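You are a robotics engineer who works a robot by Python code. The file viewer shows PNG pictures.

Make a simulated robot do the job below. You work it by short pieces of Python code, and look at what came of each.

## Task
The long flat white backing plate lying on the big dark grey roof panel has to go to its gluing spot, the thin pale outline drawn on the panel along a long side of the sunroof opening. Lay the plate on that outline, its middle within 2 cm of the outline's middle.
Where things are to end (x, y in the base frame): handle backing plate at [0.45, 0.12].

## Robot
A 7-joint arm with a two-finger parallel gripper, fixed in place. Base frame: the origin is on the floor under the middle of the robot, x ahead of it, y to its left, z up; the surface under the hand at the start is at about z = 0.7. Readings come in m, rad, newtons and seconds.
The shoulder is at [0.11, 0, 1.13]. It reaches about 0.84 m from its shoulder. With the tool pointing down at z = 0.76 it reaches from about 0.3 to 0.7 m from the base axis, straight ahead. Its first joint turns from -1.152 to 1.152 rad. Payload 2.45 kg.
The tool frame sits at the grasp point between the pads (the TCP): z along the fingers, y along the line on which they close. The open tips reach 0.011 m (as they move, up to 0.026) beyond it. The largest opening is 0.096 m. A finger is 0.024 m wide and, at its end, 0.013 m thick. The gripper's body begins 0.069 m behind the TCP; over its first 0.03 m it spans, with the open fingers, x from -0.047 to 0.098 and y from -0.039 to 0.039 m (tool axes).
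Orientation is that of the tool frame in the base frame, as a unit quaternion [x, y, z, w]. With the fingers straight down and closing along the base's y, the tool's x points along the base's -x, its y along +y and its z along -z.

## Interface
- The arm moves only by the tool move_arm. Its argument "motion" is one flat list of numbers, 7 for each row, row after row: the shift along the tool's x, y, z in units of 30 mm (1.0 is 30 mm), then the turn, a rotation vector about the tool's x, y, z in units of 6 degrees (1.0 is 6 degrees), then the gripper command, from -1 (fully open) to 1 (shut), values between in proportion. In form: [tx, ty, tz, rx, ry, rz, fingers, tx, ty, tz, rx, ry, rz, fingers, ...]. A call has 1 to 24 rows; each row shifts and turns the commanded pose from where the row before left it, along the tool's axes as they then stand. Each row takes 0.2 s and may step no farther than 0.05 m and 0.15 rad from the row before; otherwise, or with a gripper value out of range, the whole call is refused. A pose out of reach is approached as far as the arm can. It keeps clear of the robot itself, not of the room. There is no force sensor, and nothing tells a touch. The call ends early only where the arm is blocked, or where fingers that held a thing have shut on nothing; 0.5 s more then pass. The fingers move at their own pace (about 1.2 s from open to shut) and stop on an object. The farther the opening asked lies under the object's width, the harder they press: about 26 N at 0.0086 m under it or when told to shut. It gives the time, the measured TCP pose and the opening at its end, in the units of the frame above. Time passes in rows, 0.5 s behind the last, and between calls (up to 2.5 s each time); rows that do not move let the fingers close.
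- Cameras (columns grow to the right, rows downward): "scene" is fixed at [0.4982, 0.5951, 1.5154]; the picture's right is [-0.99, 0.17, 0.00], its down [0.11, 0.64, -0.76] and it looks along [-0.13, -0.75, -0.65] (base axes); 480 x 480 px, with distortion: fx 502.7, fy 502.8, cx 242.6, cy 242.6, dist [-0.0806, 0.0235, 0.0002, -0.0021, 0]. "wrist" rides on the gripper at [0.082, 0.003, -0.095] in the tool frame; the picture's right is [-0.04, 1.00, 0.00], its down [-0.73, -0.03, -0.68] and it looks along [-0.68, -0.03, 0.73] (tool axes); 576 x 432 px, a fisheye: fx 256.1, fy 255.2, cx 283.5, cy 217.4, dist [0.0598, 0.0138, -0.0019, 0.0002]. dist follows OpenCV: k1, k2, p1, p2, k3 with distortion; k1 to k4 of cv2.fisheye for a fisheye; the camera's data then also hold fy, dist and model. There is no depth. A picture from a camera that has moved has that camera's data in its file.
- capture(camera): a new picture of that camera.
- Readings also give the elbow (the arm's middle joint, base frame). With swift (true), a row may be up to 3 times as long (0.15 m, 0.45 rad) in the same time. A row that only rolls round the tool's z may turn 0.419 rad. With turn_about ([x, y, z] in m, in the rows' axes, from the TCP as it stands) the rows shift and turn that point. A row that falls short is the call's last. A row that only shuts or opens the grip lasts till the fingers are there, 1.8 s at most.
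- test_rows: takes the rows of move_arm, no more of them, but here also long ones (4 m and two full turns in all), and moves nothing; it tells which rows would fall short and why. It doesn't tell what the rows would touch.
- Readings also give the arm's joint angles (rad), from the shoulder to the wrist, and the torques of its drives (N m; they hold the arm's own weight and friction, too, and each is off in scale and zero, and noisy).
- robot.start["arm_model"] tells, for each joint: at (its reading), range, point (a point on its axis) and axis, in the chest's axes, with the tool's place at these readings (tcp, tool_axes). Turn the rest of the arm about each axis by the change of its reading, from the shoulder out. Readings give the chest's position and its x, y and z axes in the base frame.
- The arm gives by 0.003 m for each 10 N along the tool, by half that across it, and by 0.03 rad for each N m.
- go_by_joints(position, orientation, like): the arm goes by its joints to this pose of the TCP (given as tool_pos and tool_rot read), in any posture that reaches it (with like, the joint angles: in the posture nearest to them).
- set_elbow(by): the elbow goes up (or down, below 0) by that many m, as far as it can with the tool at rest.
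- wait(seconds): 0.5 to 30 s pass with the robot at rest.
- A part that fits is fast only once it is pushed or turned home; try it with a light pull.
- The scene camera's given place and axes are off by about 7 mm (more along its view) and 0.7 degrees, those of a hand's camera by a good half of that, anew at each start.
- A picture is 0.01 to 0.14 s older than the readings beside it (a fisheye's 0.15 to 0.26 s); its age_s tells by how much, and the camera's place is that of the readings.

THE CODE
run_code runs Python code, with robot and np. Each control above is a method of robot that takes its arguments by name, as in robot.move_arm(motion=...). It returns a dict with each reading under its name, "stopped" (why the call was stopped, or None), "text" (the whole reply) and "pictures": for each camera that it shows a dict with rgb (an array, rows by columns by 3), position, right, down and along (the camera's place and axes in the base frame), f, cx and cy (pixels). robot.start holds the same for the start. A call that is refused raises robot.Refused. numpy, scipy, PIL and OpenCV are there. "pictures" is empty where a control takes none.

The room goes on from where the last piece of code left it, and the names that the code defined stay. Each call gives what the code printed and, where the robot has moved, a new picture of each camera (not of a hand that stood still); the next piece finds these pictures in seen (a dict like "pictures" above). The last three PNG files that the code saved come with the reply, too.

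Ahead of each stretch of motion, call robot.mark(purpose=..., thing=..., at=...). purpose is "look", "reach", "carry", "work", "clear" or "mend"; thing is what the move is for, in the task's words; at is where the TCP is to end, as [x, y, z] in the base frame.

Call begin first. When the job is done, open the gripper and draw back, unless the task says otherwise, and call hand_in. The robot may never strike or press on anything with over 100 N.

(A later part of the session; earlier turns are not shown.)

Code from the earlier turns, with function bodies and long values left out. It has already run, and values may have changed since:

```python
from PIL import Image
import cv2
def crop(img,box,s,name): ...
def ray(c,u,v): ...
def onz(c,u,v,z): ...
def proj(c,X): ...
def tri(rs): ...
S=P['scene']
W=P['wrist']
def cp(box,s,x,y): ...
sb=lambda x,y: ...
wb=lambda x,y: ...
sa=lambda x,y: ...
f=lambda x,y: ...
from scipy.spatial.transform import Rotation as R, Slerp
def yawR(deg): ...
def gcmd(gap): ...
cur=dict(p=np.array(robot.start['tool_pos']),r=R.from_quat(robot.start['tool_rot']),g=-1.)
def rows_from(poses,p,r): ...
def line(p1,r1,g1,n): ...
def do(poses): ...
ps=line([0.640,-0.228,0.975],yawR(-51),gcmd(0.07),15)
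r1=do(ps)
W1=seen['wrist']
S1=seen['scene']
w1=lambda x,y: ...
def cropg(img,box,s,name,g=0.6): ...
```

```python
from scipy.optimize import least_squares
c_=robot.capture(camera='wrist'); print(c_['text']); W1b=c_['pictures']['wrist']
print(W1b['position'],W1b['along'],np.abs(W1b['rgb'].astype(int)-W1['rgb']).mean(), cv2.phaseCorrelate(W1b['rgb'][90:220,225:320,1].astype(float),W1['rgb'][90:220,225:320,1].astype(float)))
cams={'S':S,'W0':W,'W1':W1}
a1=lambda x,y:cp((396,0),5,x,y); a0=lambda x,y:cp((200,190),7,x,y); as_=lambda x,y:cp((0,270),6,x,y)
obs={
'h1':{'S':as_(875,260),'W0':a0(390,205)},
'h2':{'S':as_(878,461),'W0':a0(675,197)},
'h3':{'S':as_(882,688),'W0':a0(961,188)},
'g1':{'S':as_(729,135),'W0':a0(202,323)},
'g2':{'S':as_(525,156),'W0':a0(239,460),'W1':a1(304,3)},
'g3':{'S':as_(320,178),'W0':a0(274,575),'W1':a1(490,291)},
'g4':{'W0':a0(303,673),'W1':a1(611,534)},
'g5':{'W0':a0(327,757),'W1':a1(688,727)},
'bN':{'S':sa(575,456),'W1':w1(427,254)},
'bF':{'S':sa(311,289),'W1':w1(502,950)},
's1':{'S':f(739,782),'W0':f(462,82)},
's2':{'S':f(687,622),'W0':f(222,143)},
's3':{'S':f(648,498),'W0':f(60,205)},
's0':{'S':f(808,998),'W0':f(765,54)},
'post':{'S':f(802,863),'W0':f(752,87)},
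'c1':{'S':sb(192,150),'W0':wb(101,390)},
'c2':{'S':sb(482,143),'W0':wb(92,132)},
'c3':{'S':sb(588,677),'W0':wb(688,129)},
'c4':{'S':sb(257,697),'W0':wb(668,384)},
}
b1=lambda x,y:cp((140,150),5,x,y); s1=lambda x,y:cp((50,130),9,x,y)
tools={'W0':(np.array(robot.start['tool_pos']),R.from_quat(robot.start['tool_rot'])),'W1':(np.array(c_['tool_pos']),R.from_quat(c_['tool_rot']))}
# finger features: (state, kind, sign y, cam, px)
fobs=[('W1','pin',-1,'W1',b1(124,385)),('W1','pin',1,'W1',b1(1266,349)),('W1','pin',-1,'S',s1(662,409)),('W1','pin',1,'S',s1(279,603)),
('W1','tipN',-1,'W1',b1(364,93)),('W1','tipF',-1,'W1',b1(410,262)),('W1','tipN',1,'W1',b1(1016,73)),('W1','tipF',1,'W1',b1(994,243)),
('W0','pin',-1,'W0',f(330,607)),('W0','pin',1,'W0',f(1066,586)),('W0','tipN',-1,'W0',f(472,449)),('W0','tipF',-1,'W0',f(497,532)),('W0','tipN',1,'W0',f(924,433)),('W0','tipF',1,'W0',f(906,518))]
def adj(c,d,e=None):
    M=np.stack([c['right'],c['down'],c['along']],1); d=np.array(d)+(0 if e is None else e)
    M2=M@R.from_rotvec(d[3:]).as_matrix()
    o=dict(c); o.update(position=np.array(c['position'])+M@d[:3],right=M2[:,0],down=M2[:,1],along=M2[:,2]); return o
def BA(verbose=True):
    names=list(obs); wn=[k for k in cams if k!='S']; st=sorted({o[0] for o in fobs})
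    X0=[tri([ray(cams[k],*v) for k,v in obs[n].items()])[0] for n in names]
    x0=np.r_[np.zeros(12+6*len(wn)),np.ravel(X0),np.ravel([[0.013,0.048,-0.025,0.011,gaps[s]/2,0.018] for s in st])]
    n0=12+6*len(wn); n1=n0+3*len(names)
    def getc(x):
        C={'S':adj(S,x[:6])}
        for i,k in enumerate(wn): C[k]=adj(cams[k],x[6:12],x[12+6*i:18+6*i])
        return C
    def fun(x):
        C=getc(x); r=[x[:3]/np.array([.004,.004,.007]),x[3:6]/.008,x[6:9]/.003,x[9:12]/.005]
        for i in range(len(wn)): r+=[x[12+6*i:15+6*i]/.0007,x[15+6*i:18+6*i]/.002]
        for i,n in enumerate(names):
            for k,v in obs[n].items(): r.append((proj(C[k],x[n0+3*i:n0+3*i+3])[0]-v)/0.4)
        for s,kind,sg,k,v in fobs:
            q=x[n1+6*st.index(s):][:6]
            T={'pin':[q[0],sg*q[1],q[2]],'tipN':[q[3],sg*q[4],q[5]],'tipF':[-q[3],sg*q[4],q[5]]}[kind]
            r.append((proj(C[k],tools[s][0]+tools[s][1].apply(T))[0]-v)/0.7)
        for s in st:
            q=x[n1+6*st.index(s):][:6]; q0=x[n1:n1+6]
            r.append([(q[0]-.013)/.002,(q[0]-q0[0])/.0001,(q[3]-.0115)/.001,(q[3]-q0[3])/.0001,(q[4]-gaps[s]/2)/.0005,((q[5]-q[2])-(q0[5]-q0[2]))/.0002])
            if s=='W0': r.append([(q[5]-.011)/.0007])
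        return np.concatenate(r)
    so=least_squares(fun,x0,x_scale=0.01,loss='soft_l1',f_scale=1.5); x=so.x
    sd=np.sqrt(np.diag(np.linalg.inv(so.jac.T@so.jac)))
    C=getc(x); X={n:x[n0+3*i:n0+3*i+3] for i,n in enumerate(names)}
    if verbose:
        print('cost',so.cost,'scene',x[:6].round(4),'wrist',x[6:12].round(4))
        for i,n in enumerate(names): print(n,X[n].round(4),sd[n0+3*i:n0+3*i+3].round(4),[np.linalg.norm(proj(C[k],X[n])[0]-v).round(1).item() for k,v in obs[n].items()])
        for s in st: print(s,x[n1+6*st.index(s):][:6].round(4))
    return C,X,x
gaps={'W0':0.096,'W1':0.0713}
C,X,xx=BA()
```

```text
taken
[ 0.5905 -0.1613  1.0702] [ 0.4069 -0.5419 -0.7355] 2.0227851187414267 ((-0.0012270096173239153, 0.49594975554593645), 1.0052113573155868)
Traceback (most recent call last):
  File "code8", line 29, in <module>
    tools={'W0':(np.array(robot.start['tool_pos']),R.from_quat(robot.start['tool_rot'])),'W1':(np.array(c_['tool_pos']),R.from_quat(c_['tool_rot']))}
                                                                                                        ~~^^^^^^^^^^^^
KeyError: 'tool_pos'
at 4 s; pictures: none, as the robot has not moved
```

```python
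tools={'W0':(np.array(robot.start['tool_pos']),R.from_quat(robot.start['tool_rot'])),'W1':(np.array(r1['tool_pos']),R.from_quat(r1['tool_rot']))}
for k in tools:
    print(k,tools[k][1].inv().apply(cams[k]['position']-tools[k][0]).round(4),tools[k][1].inv().apply(np.array(cams[k]['along'])).round(4))
fobs=[('W1','pin',-1,'W1',b1(124,385)),('W1','pin',1,'W1',b1(1266,349)),('W1','pin',-1,'S',s1(662,409)),('W1','pin',1,'S',s1(279,603)),
('W1','tipN',-1,'W1',b1(364,93)),('W1','tipF',-1,'W1',b1(410,262)),('W1','tipN',1,'W1',b1(1016,73)),('W1','tipF',1,'W1',b1(994,243)),
('W0','pin',-1,'W0',f(330,607)),('W0','pin',1,'W0',f(1066,586)),('W0','tipN',-1,'W0',f(472,449)),('W0','tipF',-1,'W0',f(497,532)),('W0','tipN',1,'W0',f(924,433)),('W0','tipF',1,'W0',f(906,518))]
def adj(c,d,e=None):
    M=np.stack([c['right'],c['down'],c['along']],1); d=np.array(d)+(0 if e is None else e)
    M2=M@R.from_rotvec(d[3:]).as_matrix()
    o=dict(c); o.update(position=np.array(c['position'])+M@d[:3],right=M2[:,0],down=M2[:,1],along=M2[:,2]); return o
def BA(verbose=True):
    names=list(obs); wn=[k for k in cams if k!='S']; st=sorted({o[0] for o in fobs})
    X0=[tri([ray(cams[k],*v) for k,v in obs[n].items()])[0] for n in names]
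    x0=np.r_[np.zeros(12+6*len(wn)),np.ravel(X0),np.ravel([[0.013,0.048,-0.025,0.011,gaps[s]/2,0.018] for s in st])]
    n0=12+6*len(wn); n1=n0+3*len(names)
    def getc(x):
        C={'S':adj(S,x[:6])}
        for i,k in enumerate(wn): C[k]=adj(cams[k],x[6:12],x[12+6*i:18+6*i])
        return C
    def fun(x):
        C=getc(x); r=[x[:3]/np.array([.004,.004,.007]),x[3:6]/.008,x[6:9]/.003,x[9:12]/.005]
        for i in range(len(wn)): r+=[x[12+6*i:15+6*i]/.0007,x[15+6*i:18+6*i]/.002]
        for i,n in enumerate(names):
            for k,v in obs[n].items(): r.append((proj(C[k],x[n0+3*i:n0+3*i+3])[0]-v)/0.4)
        for s,kind,sg,k,v in fobs:
            q=x[n1+6*st.index(s):][:6]
            T={'pin':[q[0],sg*q[1],q[2]],'tipN':[q[3],sg*q[4],q[5]],'tipF':[-q[3],sg*q[4],q[5]]}[kind]
            r.append((proj(C[k],tools[s][0]+tools[s][1].apply(T))[0]-v)/0.7)
        for s in st:
            q=x[n1+6*st.index(s):][:6]; q0=x[n1:n1+6]
            r.append([(q[0]-.013)/.002,(q[0]-q0[0])/.0001,(q[3]-.0115)/.001,(q[3]-q0[3])/.0001,(q[4]-gaps[s]/2)/.0005,((q[5]-q[2])-(q0[5]-q0[2]))/.0002])
            if s=='W0': r.append([(q[5]-.011)/.0007])
        return np.concatenate(r)
    so=least_squares(fun,x0,x_scale=0.01,loss='soft_l1',f_scale=1.5); x=so.x
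    sd=np.sqrt(np.diag(np.linalg.inv(so.jac.T@so.jac)))
    C=getc(x); X={n:x[n0+3*i:n0+3*i+3] for i,n in enumerate(names)}
    if verbose:
        print('cost',so.cost,'scene',x[:6].round(4),'wrist',x[6:12].round(4))
        for i,n in enumerate(names): print(n,X[n].round(4),sd[n0+3*i:n0+3*i+3].round(4),[np.linalg.norm(proj(C[k],X[n])[0]-v).round(1).item() for k,v in obs[n].items()])
        for s in st: print(s,x[n1+6*st.index(s):][:6].round(4))
        print(fun(x)[-(2*len(fobs)+6*len(st)+1):].round(1))
    return C,X,x
gaps={'W0':0.096,'W1':0.0713}
C,X,xx=BA()
```

```text
W0 [ 0.0834  0.0037 -0.0944] [-0.6775 -0.0262  0.7351]
W1 [ 0.0823  0.0045 -0.0935] [-0.6785 -0.0263  0.7343]
cost 9.261328549250898 scene [ 0.0004 -0.0001 -0.0005  0.0149 -0.0055 -0.0044] wrist [ 0.0015  0.0021 -0.0036 -0.0021  0.0013  0.0032]
h1 [ 0.5697 -0.0023  0.8765] [0.0011 0.0011 0.0017] [0.0, 0.0]
h2 [0.5701 0.0701 0.8764] [0.0011 0.0011 0.0017] [0.1, 0.1]
h3 [0.5701 0.1427 0.8769] [0.0012 0.0011 0.0017] [0.1, 0.1]
g1 [ 0.6121 -0.0596  0.8761] [0.0011 0.0013 0.0018] [0.0, 0.0]
g2 [ 0.6724 -0.0605  0.8759] [0.0009 0.001  0.0016] [0.2, 0.1, 0.1]
g3 [ 0.7315 -0.0601  0.8762] [0.001  0.001  0.0016] [0.1, 0.1, 0.1]
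g4 [ 0.7912 -0.0602  0.8765] [0.002  0.0013 0.0022] [0.0, 0.0]
g5 [ 0.8501 -0.0607  0.8775] [0.0027 0.0015 0.0024] [0.2, 0.1]
bN [ 0.6288 -0.2426  0.8491] [0.0008 0.0013 0.0026] [0.1, 0.0]
bF [ 0.6897 -0.3162  0.8449] [0.0016 0.0026 0.0035] [0.2, 0.1]
s1 [ 0.2659 -0.1201  0.696 ] [0.0011 0.0019 0.0037] [0.2, 0.2]
s2 [ 0.2654 -0.345   0.6906] [0.0012 0.0052 0.0059] [0.1, 0.1]
s3 [ 0.2652 -0.5614  0.694 ] [0.0016 0.0109 0.0087] [0.1, 0.1]
s0 [0.2663 0.1001 0.6968] [0.0012 0.0012 0.0028] [0.1, 0.1]
post [0.2818 0.0821 0.8375] [0.001  0.0008 0.0024] [0.3, 0.2]
c1 [0.4862 0.0402 0.8637] [0.001  0.001  0.0018] [0.1, 0.1]
c2 [0.416  0.0417 0.8547] [0.001  0.0009 0.0019] [0.1, 0.1]
c3 [0.4165 0.191  0.8553] [0.0011 0.0011 0.0018] [0.1, 0.1]
c4 [0.4861 0.1928 0.868 ] [0.0012 0.0011 0.0018] [0.2, 0.2]
W0 [ 0.0126  0.0608 -0.0344  0.0119  0.0479  0.0112]
W1 [ 0.0126  0.0482 -0.0245  0.0119  0.0355  0.021 ]
[-0.9 -0.  -0.7  0.4  0.3  0.2  0.5  0.2  1.2  0.7 -0.3 -0.2  0.3 -0.6
  0.7 -0.3  0.5 -0.2  0.5 -0.  -0.9  0.3  0.4 -0.  -0.3 -0.1  0.   0.4
 -0.2  0.   0.4  0.  -0.1  0.   0.3 -0.2  0.   0.4  0.1 -0.4 -0.1]
at 4 s; pictures: none, as the robot has not moved
```

```python
def onplane(c,uv,p0,n):
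    o,d=ray(c,*uv); return o+d*((p0-o)@n)/(d@n)
def contour(img,seed,thr=150,s=6):
    g=cv2.resize(img[:,:,1],None,fx=s,fy=s,interpolation=cv2.INTER_CUBIC)
    n,l=cv2.connectedComponents((g>thr).astype(np.uint8)); m=(l==l[int(seed[1]*s),int(seed[0]*s)]).astype(np.uint8)
    c=max(cv2.findContours(m,cv2.RETR_EXTERNAL,cv2.CHAIN_APPROX_NONE)[0],key=len)[:,0]
    return (c+.5)/s-.5
ax=X['bF']-X['bN']; ax/=np.linalg.norm(ax); sd=np.cross([0,0,1],ax); sd/=np.linalg.norm(sd); nn=np.cross(ax,sd)
p0=(X['bF']+X['bN'])/2-0.003*nn
print(p0,ax,np.degrees(np.arctan2(ax[1],ax[0])))
def plotc(cs,name):
    im=np.zeros((700,1400,3),np.uint8)
    for v in range(-70,71,10): cv2.line(im,(700+v*10,0),(700+v*10,700),(60,60,60) if v else (130,130,130))
    for v in range(-30,31,10): cv2.line(im,(0,350-v*10),(1400,350-v*10),(60,60,60) if v else (130,130,130))
    for q,col in zip(cs,[(255,80,80),(80,255,80),(120,120,255),(255,255,0)]):
        for a,b in q: cv2.circle(im,(int(700+a*1e4),int(350-b*1e4)),1,col,-1)
    Image.fromarray(im).save(name)
cW1=contour(W1['rgb'],(265,160)); cS=contour(S['rgb'],(105,233))
def loc(c,ct): 
    Q=np.array([onplane(c,u,p0,nn) for u in ct])-p0; return np.stack([Q@ax,Q@sd],1)
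plotc([loc(C['W1'],cW1),loc(C['S'],cS)],'a.png')
ps=line([0.657,-0.277,0.903],yawR(-50.5),cur['g'],6)
print(robot.test_rows(motion=rows_from(ps+[(np.array([0.661,-0.281,0.858]),yawR(-50.5),0)],cur['p'],cur['r']))['text'])
```

```text
[ 0.65920133 -0.27928677  0.84399798] [ 0.63708945 -0.76952987 -0.04405457] -50.37883403144638
every row is in reach
at 4 s; pictures: scene, wrist, a.png
```

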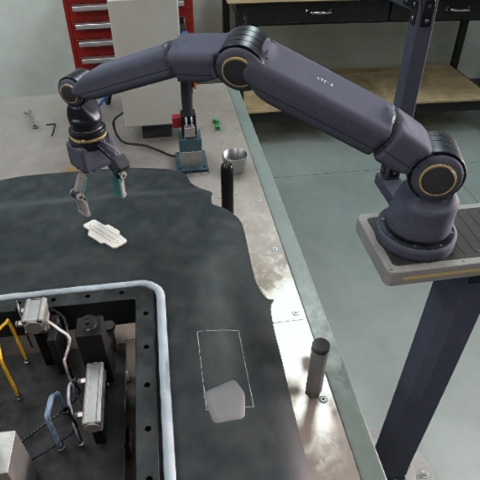

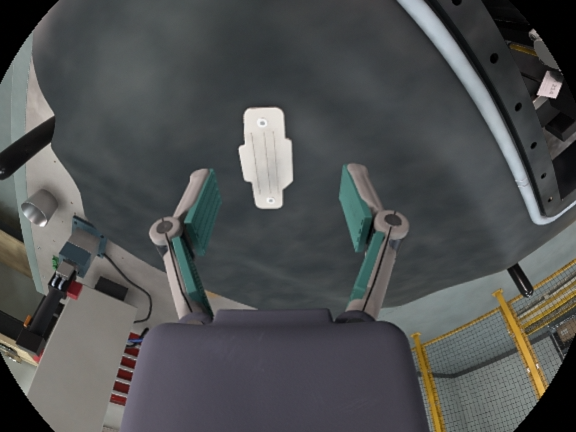

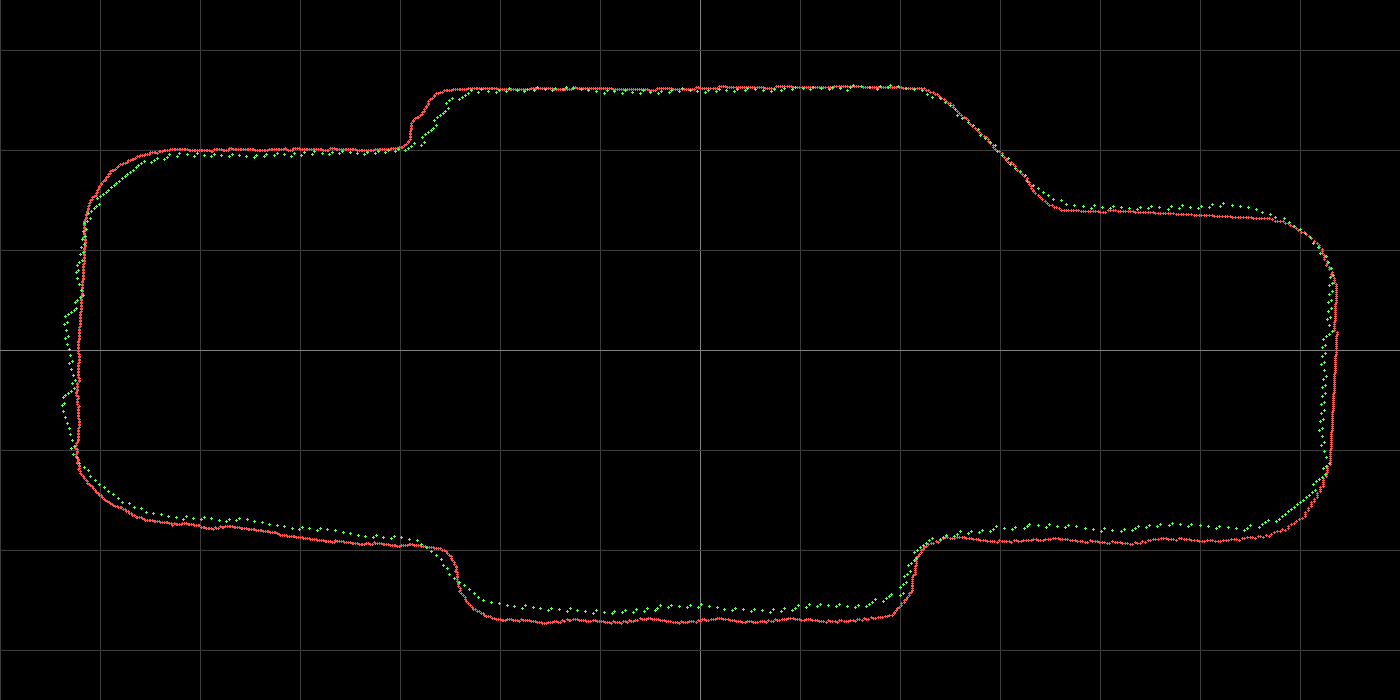

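```python
ps=line([0.659,-0.278,0.897],yawR(-50.4),cur['g'],6)
robot.mark(purpose="reach",thing="handle backing plate",at=[0.659,-0.279,0.865])
r2=do(ps)
W2=robot.capture(camera='wrist')['pictures']['wrist']
crop(W2['rgb'],(190,80,370,250),7,'a.png')
```

```text
t: 5.1
tool_pos: [0.6585, -0.2761, 0.8961]
tool_rot: [0.424, 0.906, 0.002, 0.0]
finger_gap: 0.0713
joint angles: [0.417, 1.363, -0.222, 0.499, 0.229, 1.292, 0.349]
joint torques: [0.46, -23.53, 0.11, -6.05, -0.05, -0.11, 0.02]
elbow: [0.4016, -0.1325, 1.1709]
joints allow a turn about the tool's z of: [2.793, -3.491]
chest position: [0.1105, -0.0002, 1.13]
chest axes: [[1.0, 0.0, 0.0], [0.0, 1.0, 0.0], [0.0, 0.0, 1.0]]
cmd [ 0.659 -0.278  0.897] [0.4258 0.9048 0.     0.    ]
at 5 s; pictures: scene, wrist, a.png
```

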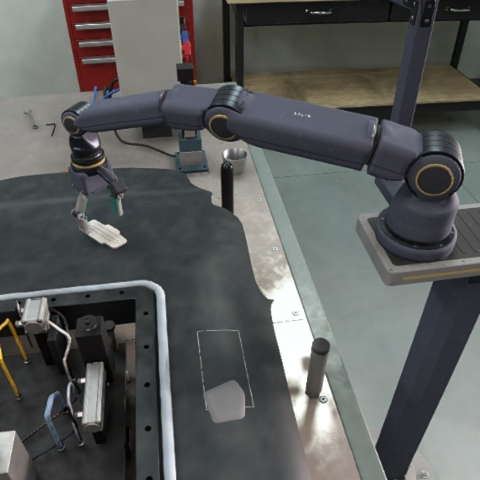

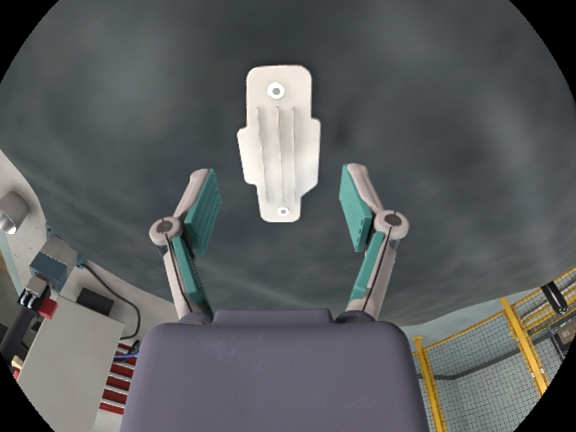

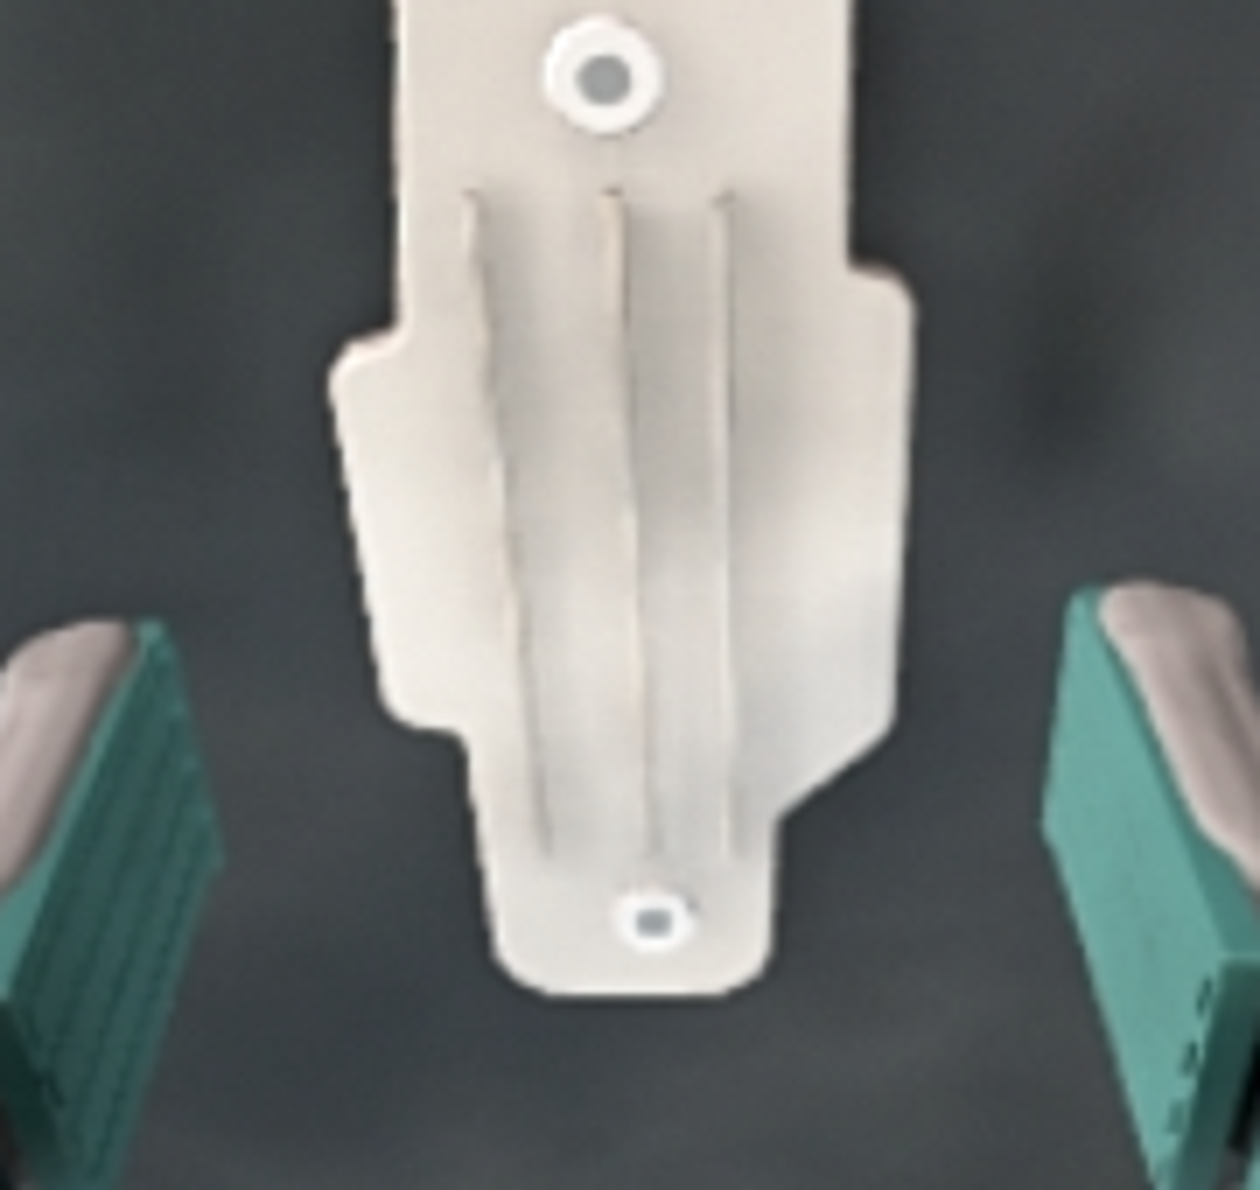

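```python
S2=seen['scene']
w2=lambda x,y:cp((190,80),7,x,y)
cams['W2']=W2
tools['W2']=(np.array(r2['tool_pos']),R.from_quat(r2['tool_rot']))
print(tools['W2'][1].inv().apply(W2['position']-tools['W2'][0]).round(4),tools['W2'][1].inv().apply(np.array(W2['along'])).round(4))
obs['bN']['W2']=w2(604,79); obs['bF']['W2']=w2(653,922)
C,X,xx=BA()
from scipy.spatial import cKDTree
def rays(c,ct): return np.array([ray(c,*u)[1] for u in ct])
def thr_for(img,seed): 
    return None
cW2=contour(W2['rgb'],(280,150),140); cW1=contour(W1b['rgb'],(265,160),155)
print(W1b['rgb'][160,250],W1b['rgb'][160,230],W2['rgb'][150,250],W2['rgb'][150,225])
D1=rays(C['W1'],cW1);D2=rays(C['W2'],cW2);DS=rays(C['S'],cS)
pm=(X['bF']+X['bN'])/2
a_=X['bF']-X['bN'];a_[2]=0;a_/=np.linalg.norm(a_); s_=np.cross([0,0,1],a_)
def pl(q):
    n=np.array([0,0,1.])-q[1]*a_-q[2]*s_; return pm+[0,0,q[0]],n/np.linalg.norm(n)
def back(c,D,q):
    p,n=pl(q); o=c['position']; Q=o+D*(((p-o)@n)/(D@n))[:,None]-p; return np.stack([Q@a_,Q@s_],1)
def fun(q):
    A=back(C['W1'],D1,q);B=back(C['W2'],D2,q); return cKDTree(B).query(A[::3])[0]*1000
so=least_squares(fun,[-.003,-.04,0],x_scale=[.001,.02,.02],diff_step=None,loss='soft_l1',f_scale=.3)
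print(so.x,np.mean(fun(so.x)),pl(so.x))
q=so.x
plotc([back(C['W1'],D1,q),back(C['W2'],D2,q),back(C['S'],DS,q)],'a.png')
for t in np.arange(-.15,.151,.05):
    s2=least_squares(lambda z:fun([z[0],z[1],t]),q[:2],x_scale=[.001,.02],loss='soft_l1',f_scale=.3); print(round(t,2),s2.x.round(4),round(s2.cost,2))
crop(S2['rgb'],(55,160,145,260),11,'b.png')
crop(W2['rgb'],(230,55,330,140),12,'c.png')
```

```text
[ 0.0818  0.0021 -0.096 ] [-0.6786 -0.0297  0.7338]
cost 9.751895000260376 scene [ 0.0005 -0.0005 -0.0008  0.0143 -0.0057 -0.0045] wrist [ 0.0016  0.0021 -0.0038 -0.0024  0.0013  0.0033]
h1 [ 0.5699 -0.0023  0.8764] [0.0011 0.0011 0.0017] [0.0, 0.0]
h2 [0.5702 0.0701 0.8763] [0.0011 0.001  0.0017] [0.1, 0.1]
h3 [0.5702 0.1428 0.8769] [0.0012 0.0011 0.0017] [0.1, 0.1]
g1 [ 0.6123 -0.0596  0.876 ] [0.0011 0.0013 0.0018] [0.0, 0.0]
g2 [ 0.6726 -0.0605  0.8757] [0.0008 0.0009 0.0015] [0.2, 0.1, 0.1]
g3 [ 0.7318 -0.0601  0.876 ] [0.001  0.001  0.0016] [0.1, 0.1, 0.1]
g4 [ 0.7916 -0.0602  0.8764] [0.0019 0.0013 0.0022] [0.0, 0.0]
g5 [ 0.8505 -0.0608  0.8774] [0.0026 0.0014 0.0023] [0.2, 0.1]
bN [ 0.6292 -0.2434  0.8481] [0.0007 0.001  0.0023] [0.1, 0.2, 0.1]
bF [ 0.6902 -0.3171  0.8439] [0.0014 0.0022 0.003 ] [0.2, 0.2, 0.1]
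s1 [ 0.2658 -0.1202  0.6956] [0.0011 0.0019 0.0037] [0.2, 0.2]
s2 [ 0.2654 -0.3456  0.6898] [0.0012 0.0051 0.0059] [0.1, 0.1]
s3 [ 0.2651 -0.5627  0.6928] [0.0016 0.0109 0.0087] [0.1, 0.1]
s0 [0.2663 0.1002 0.6966] [0.0012 0.0012 0.0028] [0.1, 0.1]
post [0.2817 0.0822 0.8375] [0.001  0.0008 0.0024] [0.3, 0.2]
c1 [0.4863 0.0402 0.8636] [0.001  0.0009 0.0018] [0.1, 0.1]
c2 [0.4161 0.0417 0.8546] [0.001  0.0009 0.0019] [0.1, 0.1]
c3 [0.4165 0.1911 0.8553] [0.0011 0.0011 0.0018] [0.1, 0.1]
c4 [0.4862 0.1929 0.8679] [0.0012 0.0011 0.0018] [0.2, 0.2]
W0 [ 0.0124  0.061  -0.0342  0.0119  0.048   0.0112]
W1 [ 0.0124  0.0482 -0.0245  0.0119  0.0354  0.0208]
[-0.8 -0.  -0.7  0.4  0.4  0.   0.5  0.1  1.2  0.6 -0.3 -0.2  0.3 -0.7
  0.7 -0.4  0.5 -0.2  0.5 -0.1 -0.9  0.3  0.4  0.  -0.4 -0.   0.   0.5
 -0.3  0.   0.4  0.  -0.1  0.   0.3 -0.3  0.   0.4  0.1 -0.4 -0.2]
[245 241 234] [67 73 75] [234 228 219] [63 69 72]
[-0.00590473 -0.06300707  0.10107192] 0.20879840831569751 (array([ 0.65970352, -0.28023127,  0.84006607]), array([-0.03741574, -0.11219213,  0.99298187]))
-0.15 [-0.0015 -0.0441] 28.96
-0.1 [-0.0025 -0.0482] 24.35
-0.05 [-0.0034 -0.0535] 20.37
0.0 [-0.0043 -0.0562] 17.04
0.05 [-0.0051 -0.0598] 14.71
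0.1 [-0.0059 -0.063 ] 13.7
0.15 [-0.0066 -0.0659] 14.3
at 5 s; pictures: a.png, b.png, c.png
```

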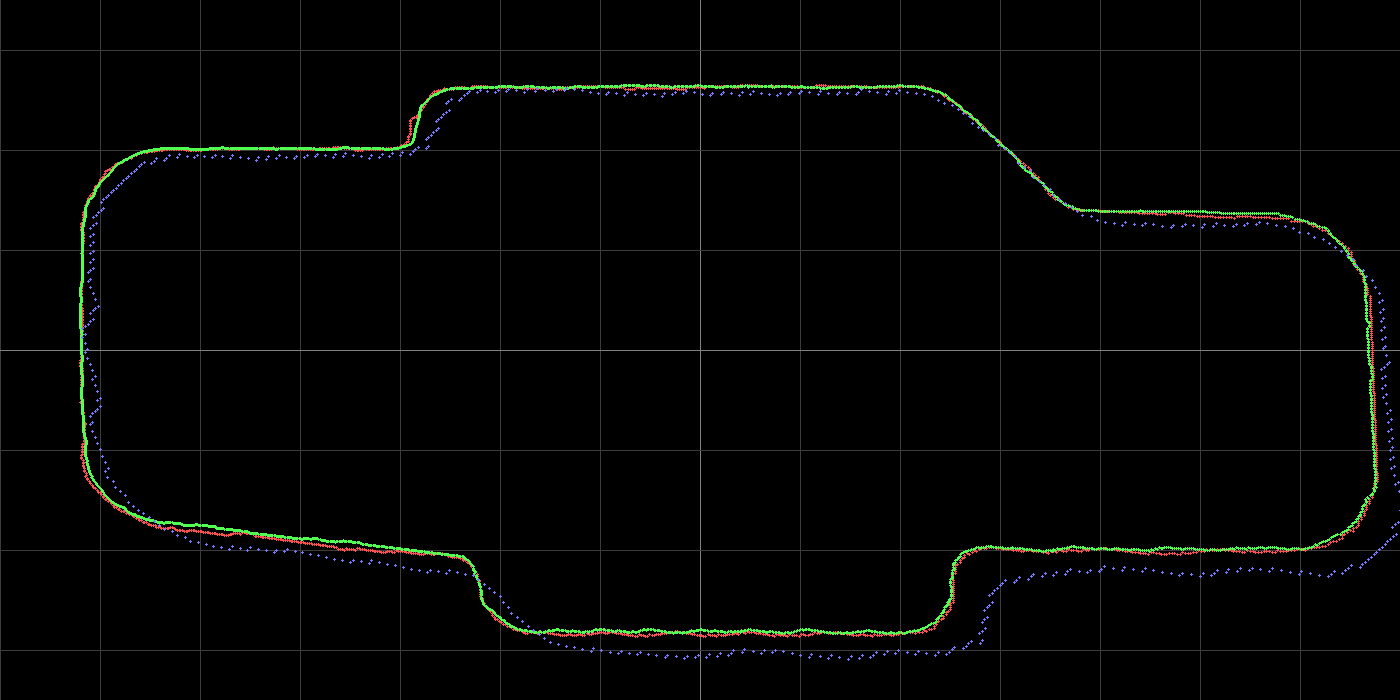

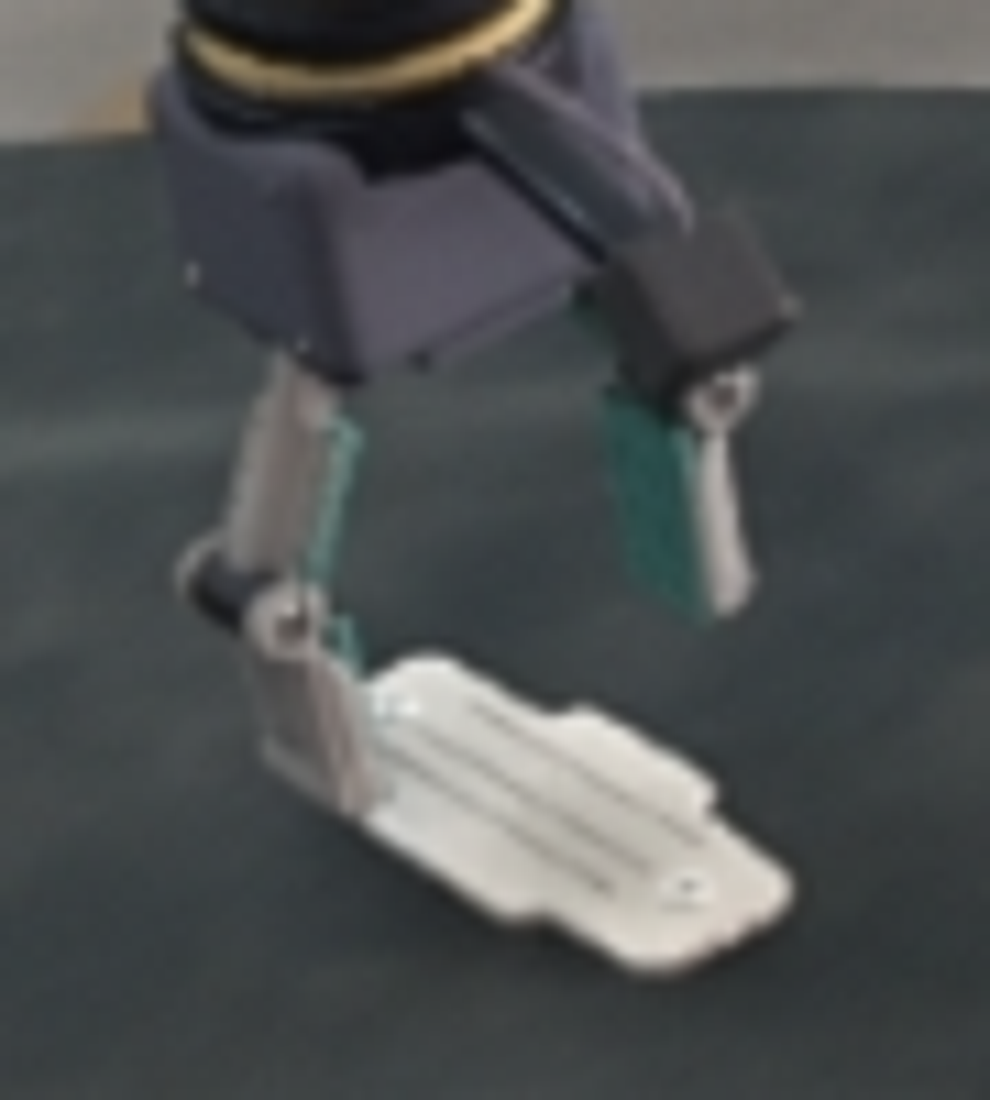

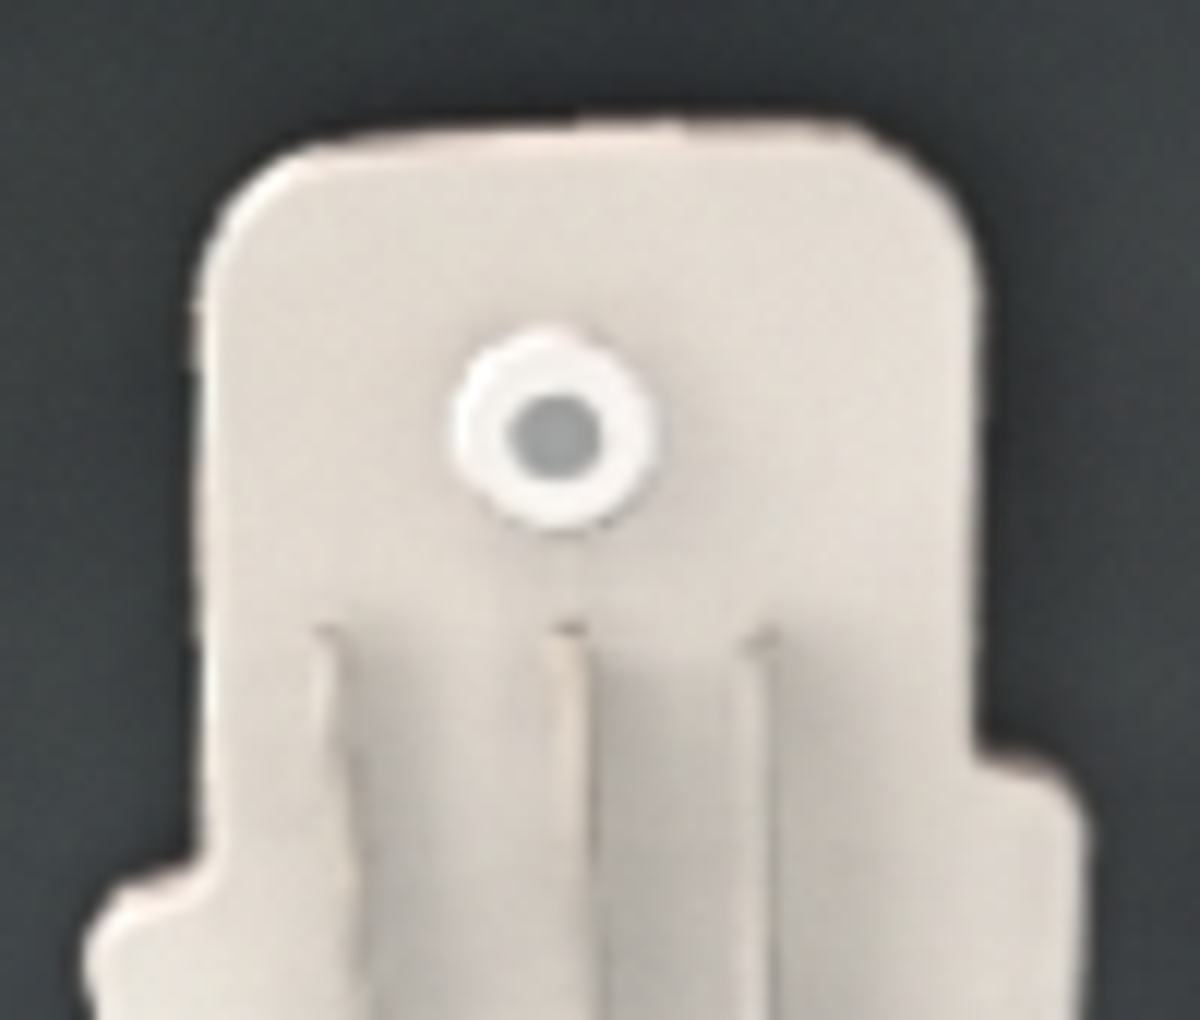

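```python
from scipy.ndimage import map_coordinates, gaussian_filter, binary_dilation
def avg(cam,n=6): return np.mean([robot.capture(camera=cam)['pictures'][cam]['rgb'].astype(float) for _ in range(n)],0)
W2avg=avg('wrist')
imgs={'S':S['rgb'].astype(float),'W0':W['rgb'].astype(float),'W1':(W1['rgb'].astype(float)+W1b['rgb'])/2,'W2':W2avg}
def mask(k):
    im=imgs[k]; g=im.mean(2); bad=(g>125)|(g<35)|(im[:,:,1]-im[:,:,0]>22)
    m=bad.astype(np.uint8)
    if k in('W1','W2'):
        cv2.fillPoly(m,[np.array([(190,168),(215,166),(225,203),(205,258),(195,258),(215,308),(340,308),(365,252),(355,252),(336,198),(343,162),(366,162),(385,208),(411,218),(405,245),(378,318),(405,328),(435,432),(115,432),(145,325),(178,318),(146,230),(172,212)])],1)
    if k=='W0':
        cv2.fillPoly(m,[np.array([(165,180),(192,176),(202,212),(180,272),(200,308),(240,305),(208,210),(225,197),(576,190),(576,432),(115,432),(145,325),(160,318),(115,245),(140,228)])],1)
    return ~binary_dilation(m>0,iterations=4)
masks={k:mask(k) for k in imgs}
gx,gy=np.meshgrid(np.arange(0.45,0.87,0.002),np.arange(-0.46,-0.10,0.002))
def rect(k,Z,gx=gx,gy=gy):
    uv=proj(C[k],np.stack([gx.ravel(),gy.ravel(),Z.ravel()],1))
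    I=map_coordinates(np.log(imgs[k].mean(2)+1),[uv[:,1],uv[:,0]],order=1).reshape(gx.shape)
    M=map_coordinates(masks[k].astype(float),[uv[:,1],uv[:,0]],order=1).reshape(gx.shape)>0.99
    nb=lambda s:gaussian_filter(I*M,s)/(gaussian_filter(M*1.,s)+1e-6)
    return (nb(1.2)-nb(6))*M,M
Z0=0.838+0.037*(gx-0.66)+0.11*(gy+0.28)
o=[np.clip(128+rect(k,Z0)[0]*1800,0,255).astype(np.uint8) for k in imgs]
Image.fromarray(np.vstack([np.hstack(o[:2]),np.hstack(o[2:])])).resize((1260,1080),Image.BICUBIC).save('a.png')
```

```text
at 5 s; pictures: a.png
```

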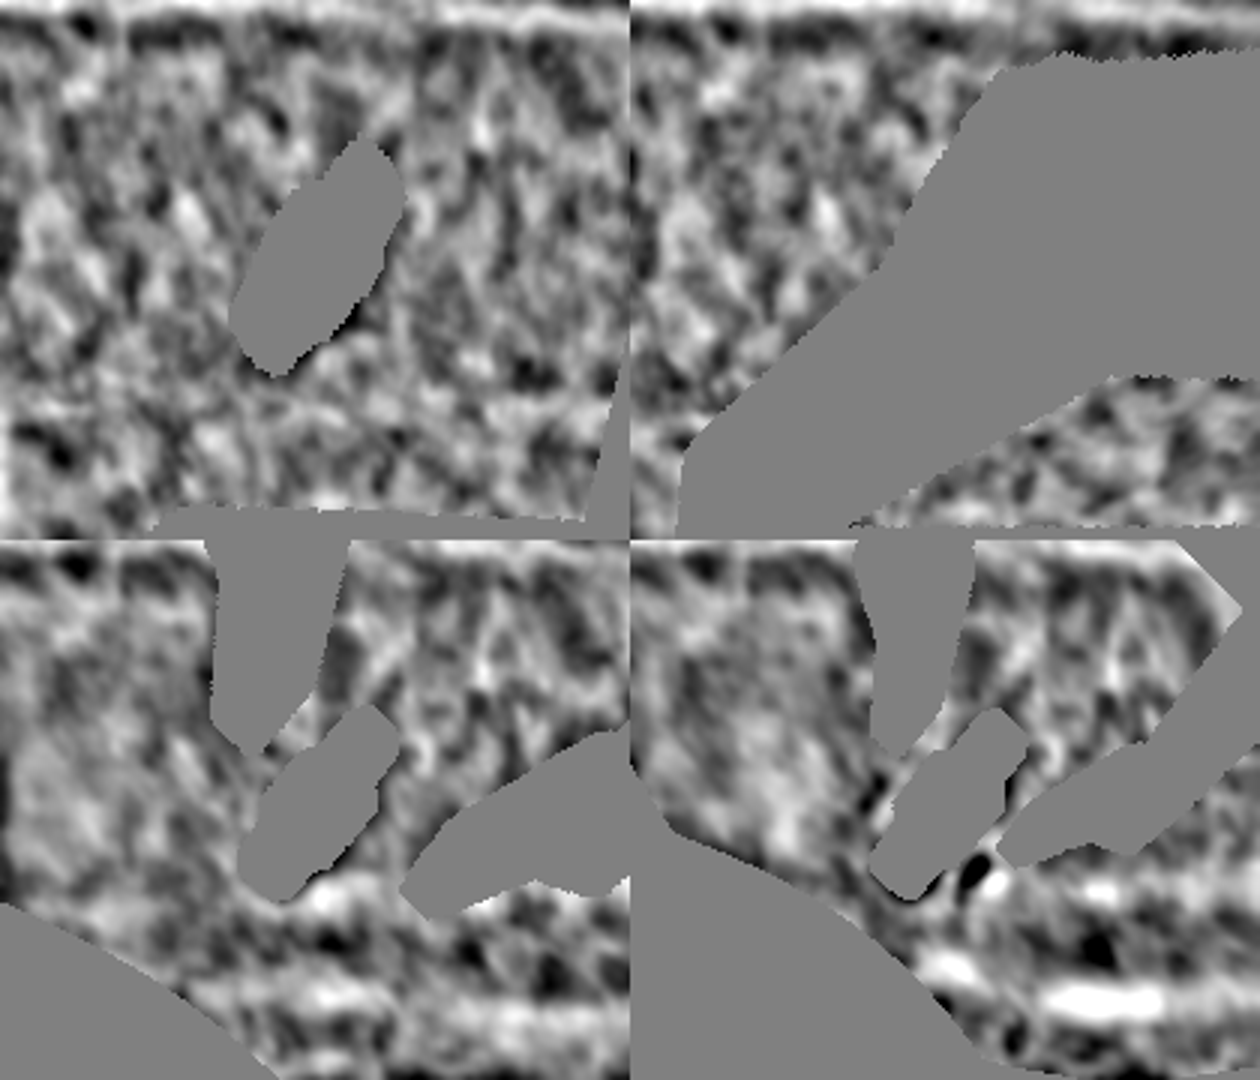

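```python
dz=np.arange(-0.03,0.0301,0.001)
Rr={k:[rect(k,Z0+d) for d in dz] for k in imgs}
def ncc(k1,k2,s=9):
    out=[]
    for (A,Ma),(B,Mb) in zip(Rr[k1],Rr[k2]):
        M=Ma&Mb; g=lambda v:gaussian_filter(v*M,s)
        out.append(np.where(g(1.)>0.45,g(A*B)/np.sqrt(g(A*A)*g(B*B)+1e-14),0))
    return np.array(out)
np.set_printoptions(linewidth=200,suppress=True)
N={}
for pr in [('S','W0'),('S','W1'),('S','W2'),('W0','W1'),('W1','W2')]:
    n=N[pr]=ncc(*pr); b=n.argmax(0); Z=Z0+dz[b]; mx=n.max(0)
    print(pr,'   x=',gx[0,15::20].round(2))
    for j in range(20,180,15):
        print(round(gy[j,0],2),' '.join(('%.3f'%Z[j,i] if mx[j,i]>0.7 else '  -  ') for i in range(15,210,20)))
```

```text
('S', 'W0')    x= [0.48 0.52 0.56 0.6  0.64 0.68 0.72 0.76 0.8  0.84]
-0.42 0.825 0.825 0.825 0.829 0.830 0.831 0.828 0.826 0.829   -  
-0.39 0.827 0.829 0.831 0.834 0.833 0.833   -     -     -     -  
-0.36 0.831 0.833 0.834 0.836 0.836   -     -     -     -     -  
-0.33 0.834 0.836 0.837 0.838 0.836   -     -     -     -     -  
-0.3 0.837 0.839 0.839 0.840   -     -     -     -     -     -  
-0.27 0.841 0.841 0.840 0.842   -     -     -     -     -     -  
-0.24 0.843 0.843 0.844   -     -     -     -     -     -     -  
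-0.21 0.848 0.847   -     -     -     -     -     -   0.849 0.848
-0.18   -     -     -     -     -     -   0.855 0.855 0.855 0.856
-0.15   -     -     -     -     -   0.861 0.862 0.861 0.861 0.862
-0.12   -     -     -     -   0.865 0.864 0.865 0.864 0.866   -  
('S', 'W1')    x= [0.48 0.52 0.56 0.6  0.64 0.68 0.72 0.76 0.8  0.84]
-0.42 0.820 0.820 0.822   -     -   0.825 0.825 0.824 0.825 0.824
-0.39 0.826 0.827 0.828   -     -   0.829 0.830 0.831 0.831 0.833
-0.36 0.831 0.832 0.833   -     -   0.834 0.834 0.834 0.834 0.833
-0.33 0.836   -   0.837 0.841   -     -   0.835 0.836 0.836 0.835
-0.3 0.837   -   0.839 0.840   -     -   0.836 0.839   -     -  
-0.27 0.840 0.840 0.840 0.841   -     -   0.837   -     -     -  
-0.24   -     -   0.843   -     -     -     -     -     -     -  
-0.21   -     -     -     -     -     -     -     -     -     -  
-0.18   -     -     -     -     -     -     -     -     -     -  
-0.15   -     -     -     -     -   0.828   -     -     -   0.889
-0.12   -     -     -     -   0.865   -     -     -     -     -  
('S', 'W2')    x= [0.48 0.52 0.56 0.6  0.64 0.68 0.72 0.76 0.8  0.84]
-0.42 0.825 0.826 0.823 0.830   -   0.829 0.827 0.827 0.829 0.823
-0.39 0.828 0.830 0.832 0.836   -   0.831 0.833 0.832 0.831 0.829
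-0.36 0.831 0.832   -   0.836   -   0.836 0.834 0.834 0.834   -  
-0.33 0.834   -     -   0.839   -     -   0.834 0.836   -     -  
-0.3 0.835   -     -     -     -     -   0.833   -     -     -  
-0.27   -     -     -     -     -     -     -     -     -   0.839
-0.24   -     -     -     -     -     -     -     -     -     -  
-0.21   -     -     -   0.847   -     -     -     -     -     -  
-0.18   -     -     -     -     -     -     -     -     -     -  
-0.15   -     -     -     -     -     -     -     -     -   0.875
-0.12   -     -     -     -     -     -     -     -     -     -  
('W0', 'W1')    x= [0.48 0.52 0.56 0.6  0.64 0.68 0.72 0.76 0.8  0.84]
-0.42 0.826 0.825 0.829   -     -   0.825 0.830 0.828 0.831 0.836
-0.39 0.829 0.831 0.835   -     -     -     -     -     -     -  
-0.36 0.833 0.835 0.836   -     -     -     -     -     -     -  
-0.33 0.836   -   0.838 0.839   -     -     -     -     -     -  
-0.3 0.839   -   0.840 0.842   -     -     -     -     -     -  
-0.27 0.841 0.841 0.842 0.843   -     -     -     -     -     -  
-0.24   -     -   0.846   -     -     -     -     -     -     -  
-0.21   -     -     -     -     -     -     -     -   0.848 0.848
-0.18   -     -     -     -     -     -     -   0.856   -     -  
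-0.15   -     -     -     -     -     -     -     -     -     -  
-0.12   -     -     -     -   0.865 0.865   -     -     -     -  
('W1', 'W2')    x= [0.48 0.52 0.56 0.6  0.64 0.68 0.72 0.76 0.8  0.84]
-0.42 0.819 0.820 0.822   -     -   0.817 0.826 0.824 0.824 0.820
-0.39 0.822 0.825 0.828   -     -   0.829 0.831 0.829 0.828 0.827
-0.36 0.826 0.830   -   0.799   -   0.844 0.829 0.831 0.830   -  
-0.33 0.828 0.824   -   0.841   -   0.849 0.833 0.832   -     -  
-0.3   -     -     -     -     -     -   0.840   -     -     -  
-0.27   -     -     -     -     -     -     -     -     -     -  
-0.24   -     -     -     -     -     -     -     -     -   0.821
-0.21   -     -     -     -     -     -     -   0.836 0.842 0.841
-0.18   -     -     -     -     -     -     -   0.841 0.830   -  
-0.15   -     -     -     -     -     -     -   0.841 0.827   -  
-0.12   -     -     -     -     -     -     -     -   0.831   -
at 5 s; pictures: none, as the robot has not moved
```

```python
def camM(c): return np.stack([c['right'],c['down'],c['along']],1)
he_R=tools['W1'][1].inv()*R.from_matrix(camM(C['W1'])); he_p=tools['W1'][1].inv().apply(C['W1']['position']-tools['W1'][0])
def tool_from_cam(c):
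    r=R.from_matrix(camM(c))*he_R.inv(); return c['position']-r.apply(he_p),r
print(he_p,tool_from_cam(C['W2'])[0],tool_from_cam(C['W2'])[1].as_quat())
q=[-0.003,-0.05,0.035]; pp,npl=pl(q); B=back(C['W2'],D2,q)
mid=B[(B[:,0]>-.015)&(B[:,0]<.015)]
ca=(B[:,0].min()+B[:,0].max())/2; cs=(mid[mid[:,1]>0,1].mean()+mid[mid[:,1]<0,1].mean())/2
print(ca,cs,np.ptp(B[:,0]),mid[mid[:,1]>0,1].mean()-mid[mid[:,1]<0,1].mean(),np.polyfit(*mid[mid[:,1]>0].T,1),np.polyfit(*mid[mid[:,1]<0].T,1))
ctr=pp+ca*a_+cs*s_; print(ctr,npl)
def frame(axis,n):
    z=-np.array(n)/np.linalg.norm(n); x=-np.array(axis,float); x-=z*(x@z); x/=np.linalg.norm(x); return R.from_matrix(np.stack([x,np.cross(z,x),z],1))
Rg=frame(a_,npl); base=ctr.copy(); base[2]=0.8405
pg=base+npl*0.0235
print(pg)
ps=line(pg,Rg,gcmd(0.063),5)
print(robot.test_rows(motion=rows_from(ps,cur['p'],cur['r']))['text'])
robot.mark(purpose="reach",thing="handle backing plate",at=pg.round(4).tolist())
r3=do(ps)
W3=robot.capture(camera='wrist')['pictures']['wrist']; S3=robot.capture(camera='scene')['pictures']['scene']
crop(W3['rgb'],(180,70,380,270),6,'a.png'); crop(S3['rgb'],(55,170,145,270),10,'b.png')
```

```text
[ 0.08345095  0.0057945  -0.0976535 ] [ 0.6571286  -0.27785104  0.89872882] [0.42578576 0.90482205 0.00184869 0.00035078]
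0.0005021947532021891 -0.0004775435836110852 0.1256004295729806 0.053269536262398304 [-0.00359591  0.02615571] [-0.00062936 -0.0271126 ]
[ 0.65965589 -0.28092263  0.84297079] [ 0.00491286 -0.060721    0.99814269]
[ 0.65977134 -0.28234958  0.86395635]
would fall short: row 4 (row 4: the arm is stretched; short by 0.006 m and 0.017 rad; no clear posture reaches the last pose from here; it does with the tool turned by [-0.017, -0.262, -0.017] rad about the base axes)
t: 6.6
tool_pos: [0.6581, -0.2803, 0.8734]
tool_rot: [0.424, 0.905, 0.02, -0.009]
finger_gap: 0.0645
joint angles: [0.461, 1.517, -0.202, 0.255, 0.243, 1.4, 0.356]
joint torques: [0.53, -23.59, 0.3, -6.14, 0.01, -0.05, -0.01]
elbow: [0.3966, -0.1495, 1.1171]
out of reach, approached as far as the arm can: row 4 (row 4: the arm is stretched; short by 0.005 m and 0.017 rad)
joints allow a turn about the tool's z of: [2.618, -3.316]
chest position: [0.1105, -0.0002, 1.13]
chest axes: [[1.0, 0.0, 0.0], [0.0, 1.0, 0.0], [0.0, 0.0, 1.0]]
cmd [ 0.6598 -0.2823  0.864 ] [ 0.425   0.9047  0.0264 -0.0151]
at 7 s; pictures: scene, wrist, a.png, b.png
```

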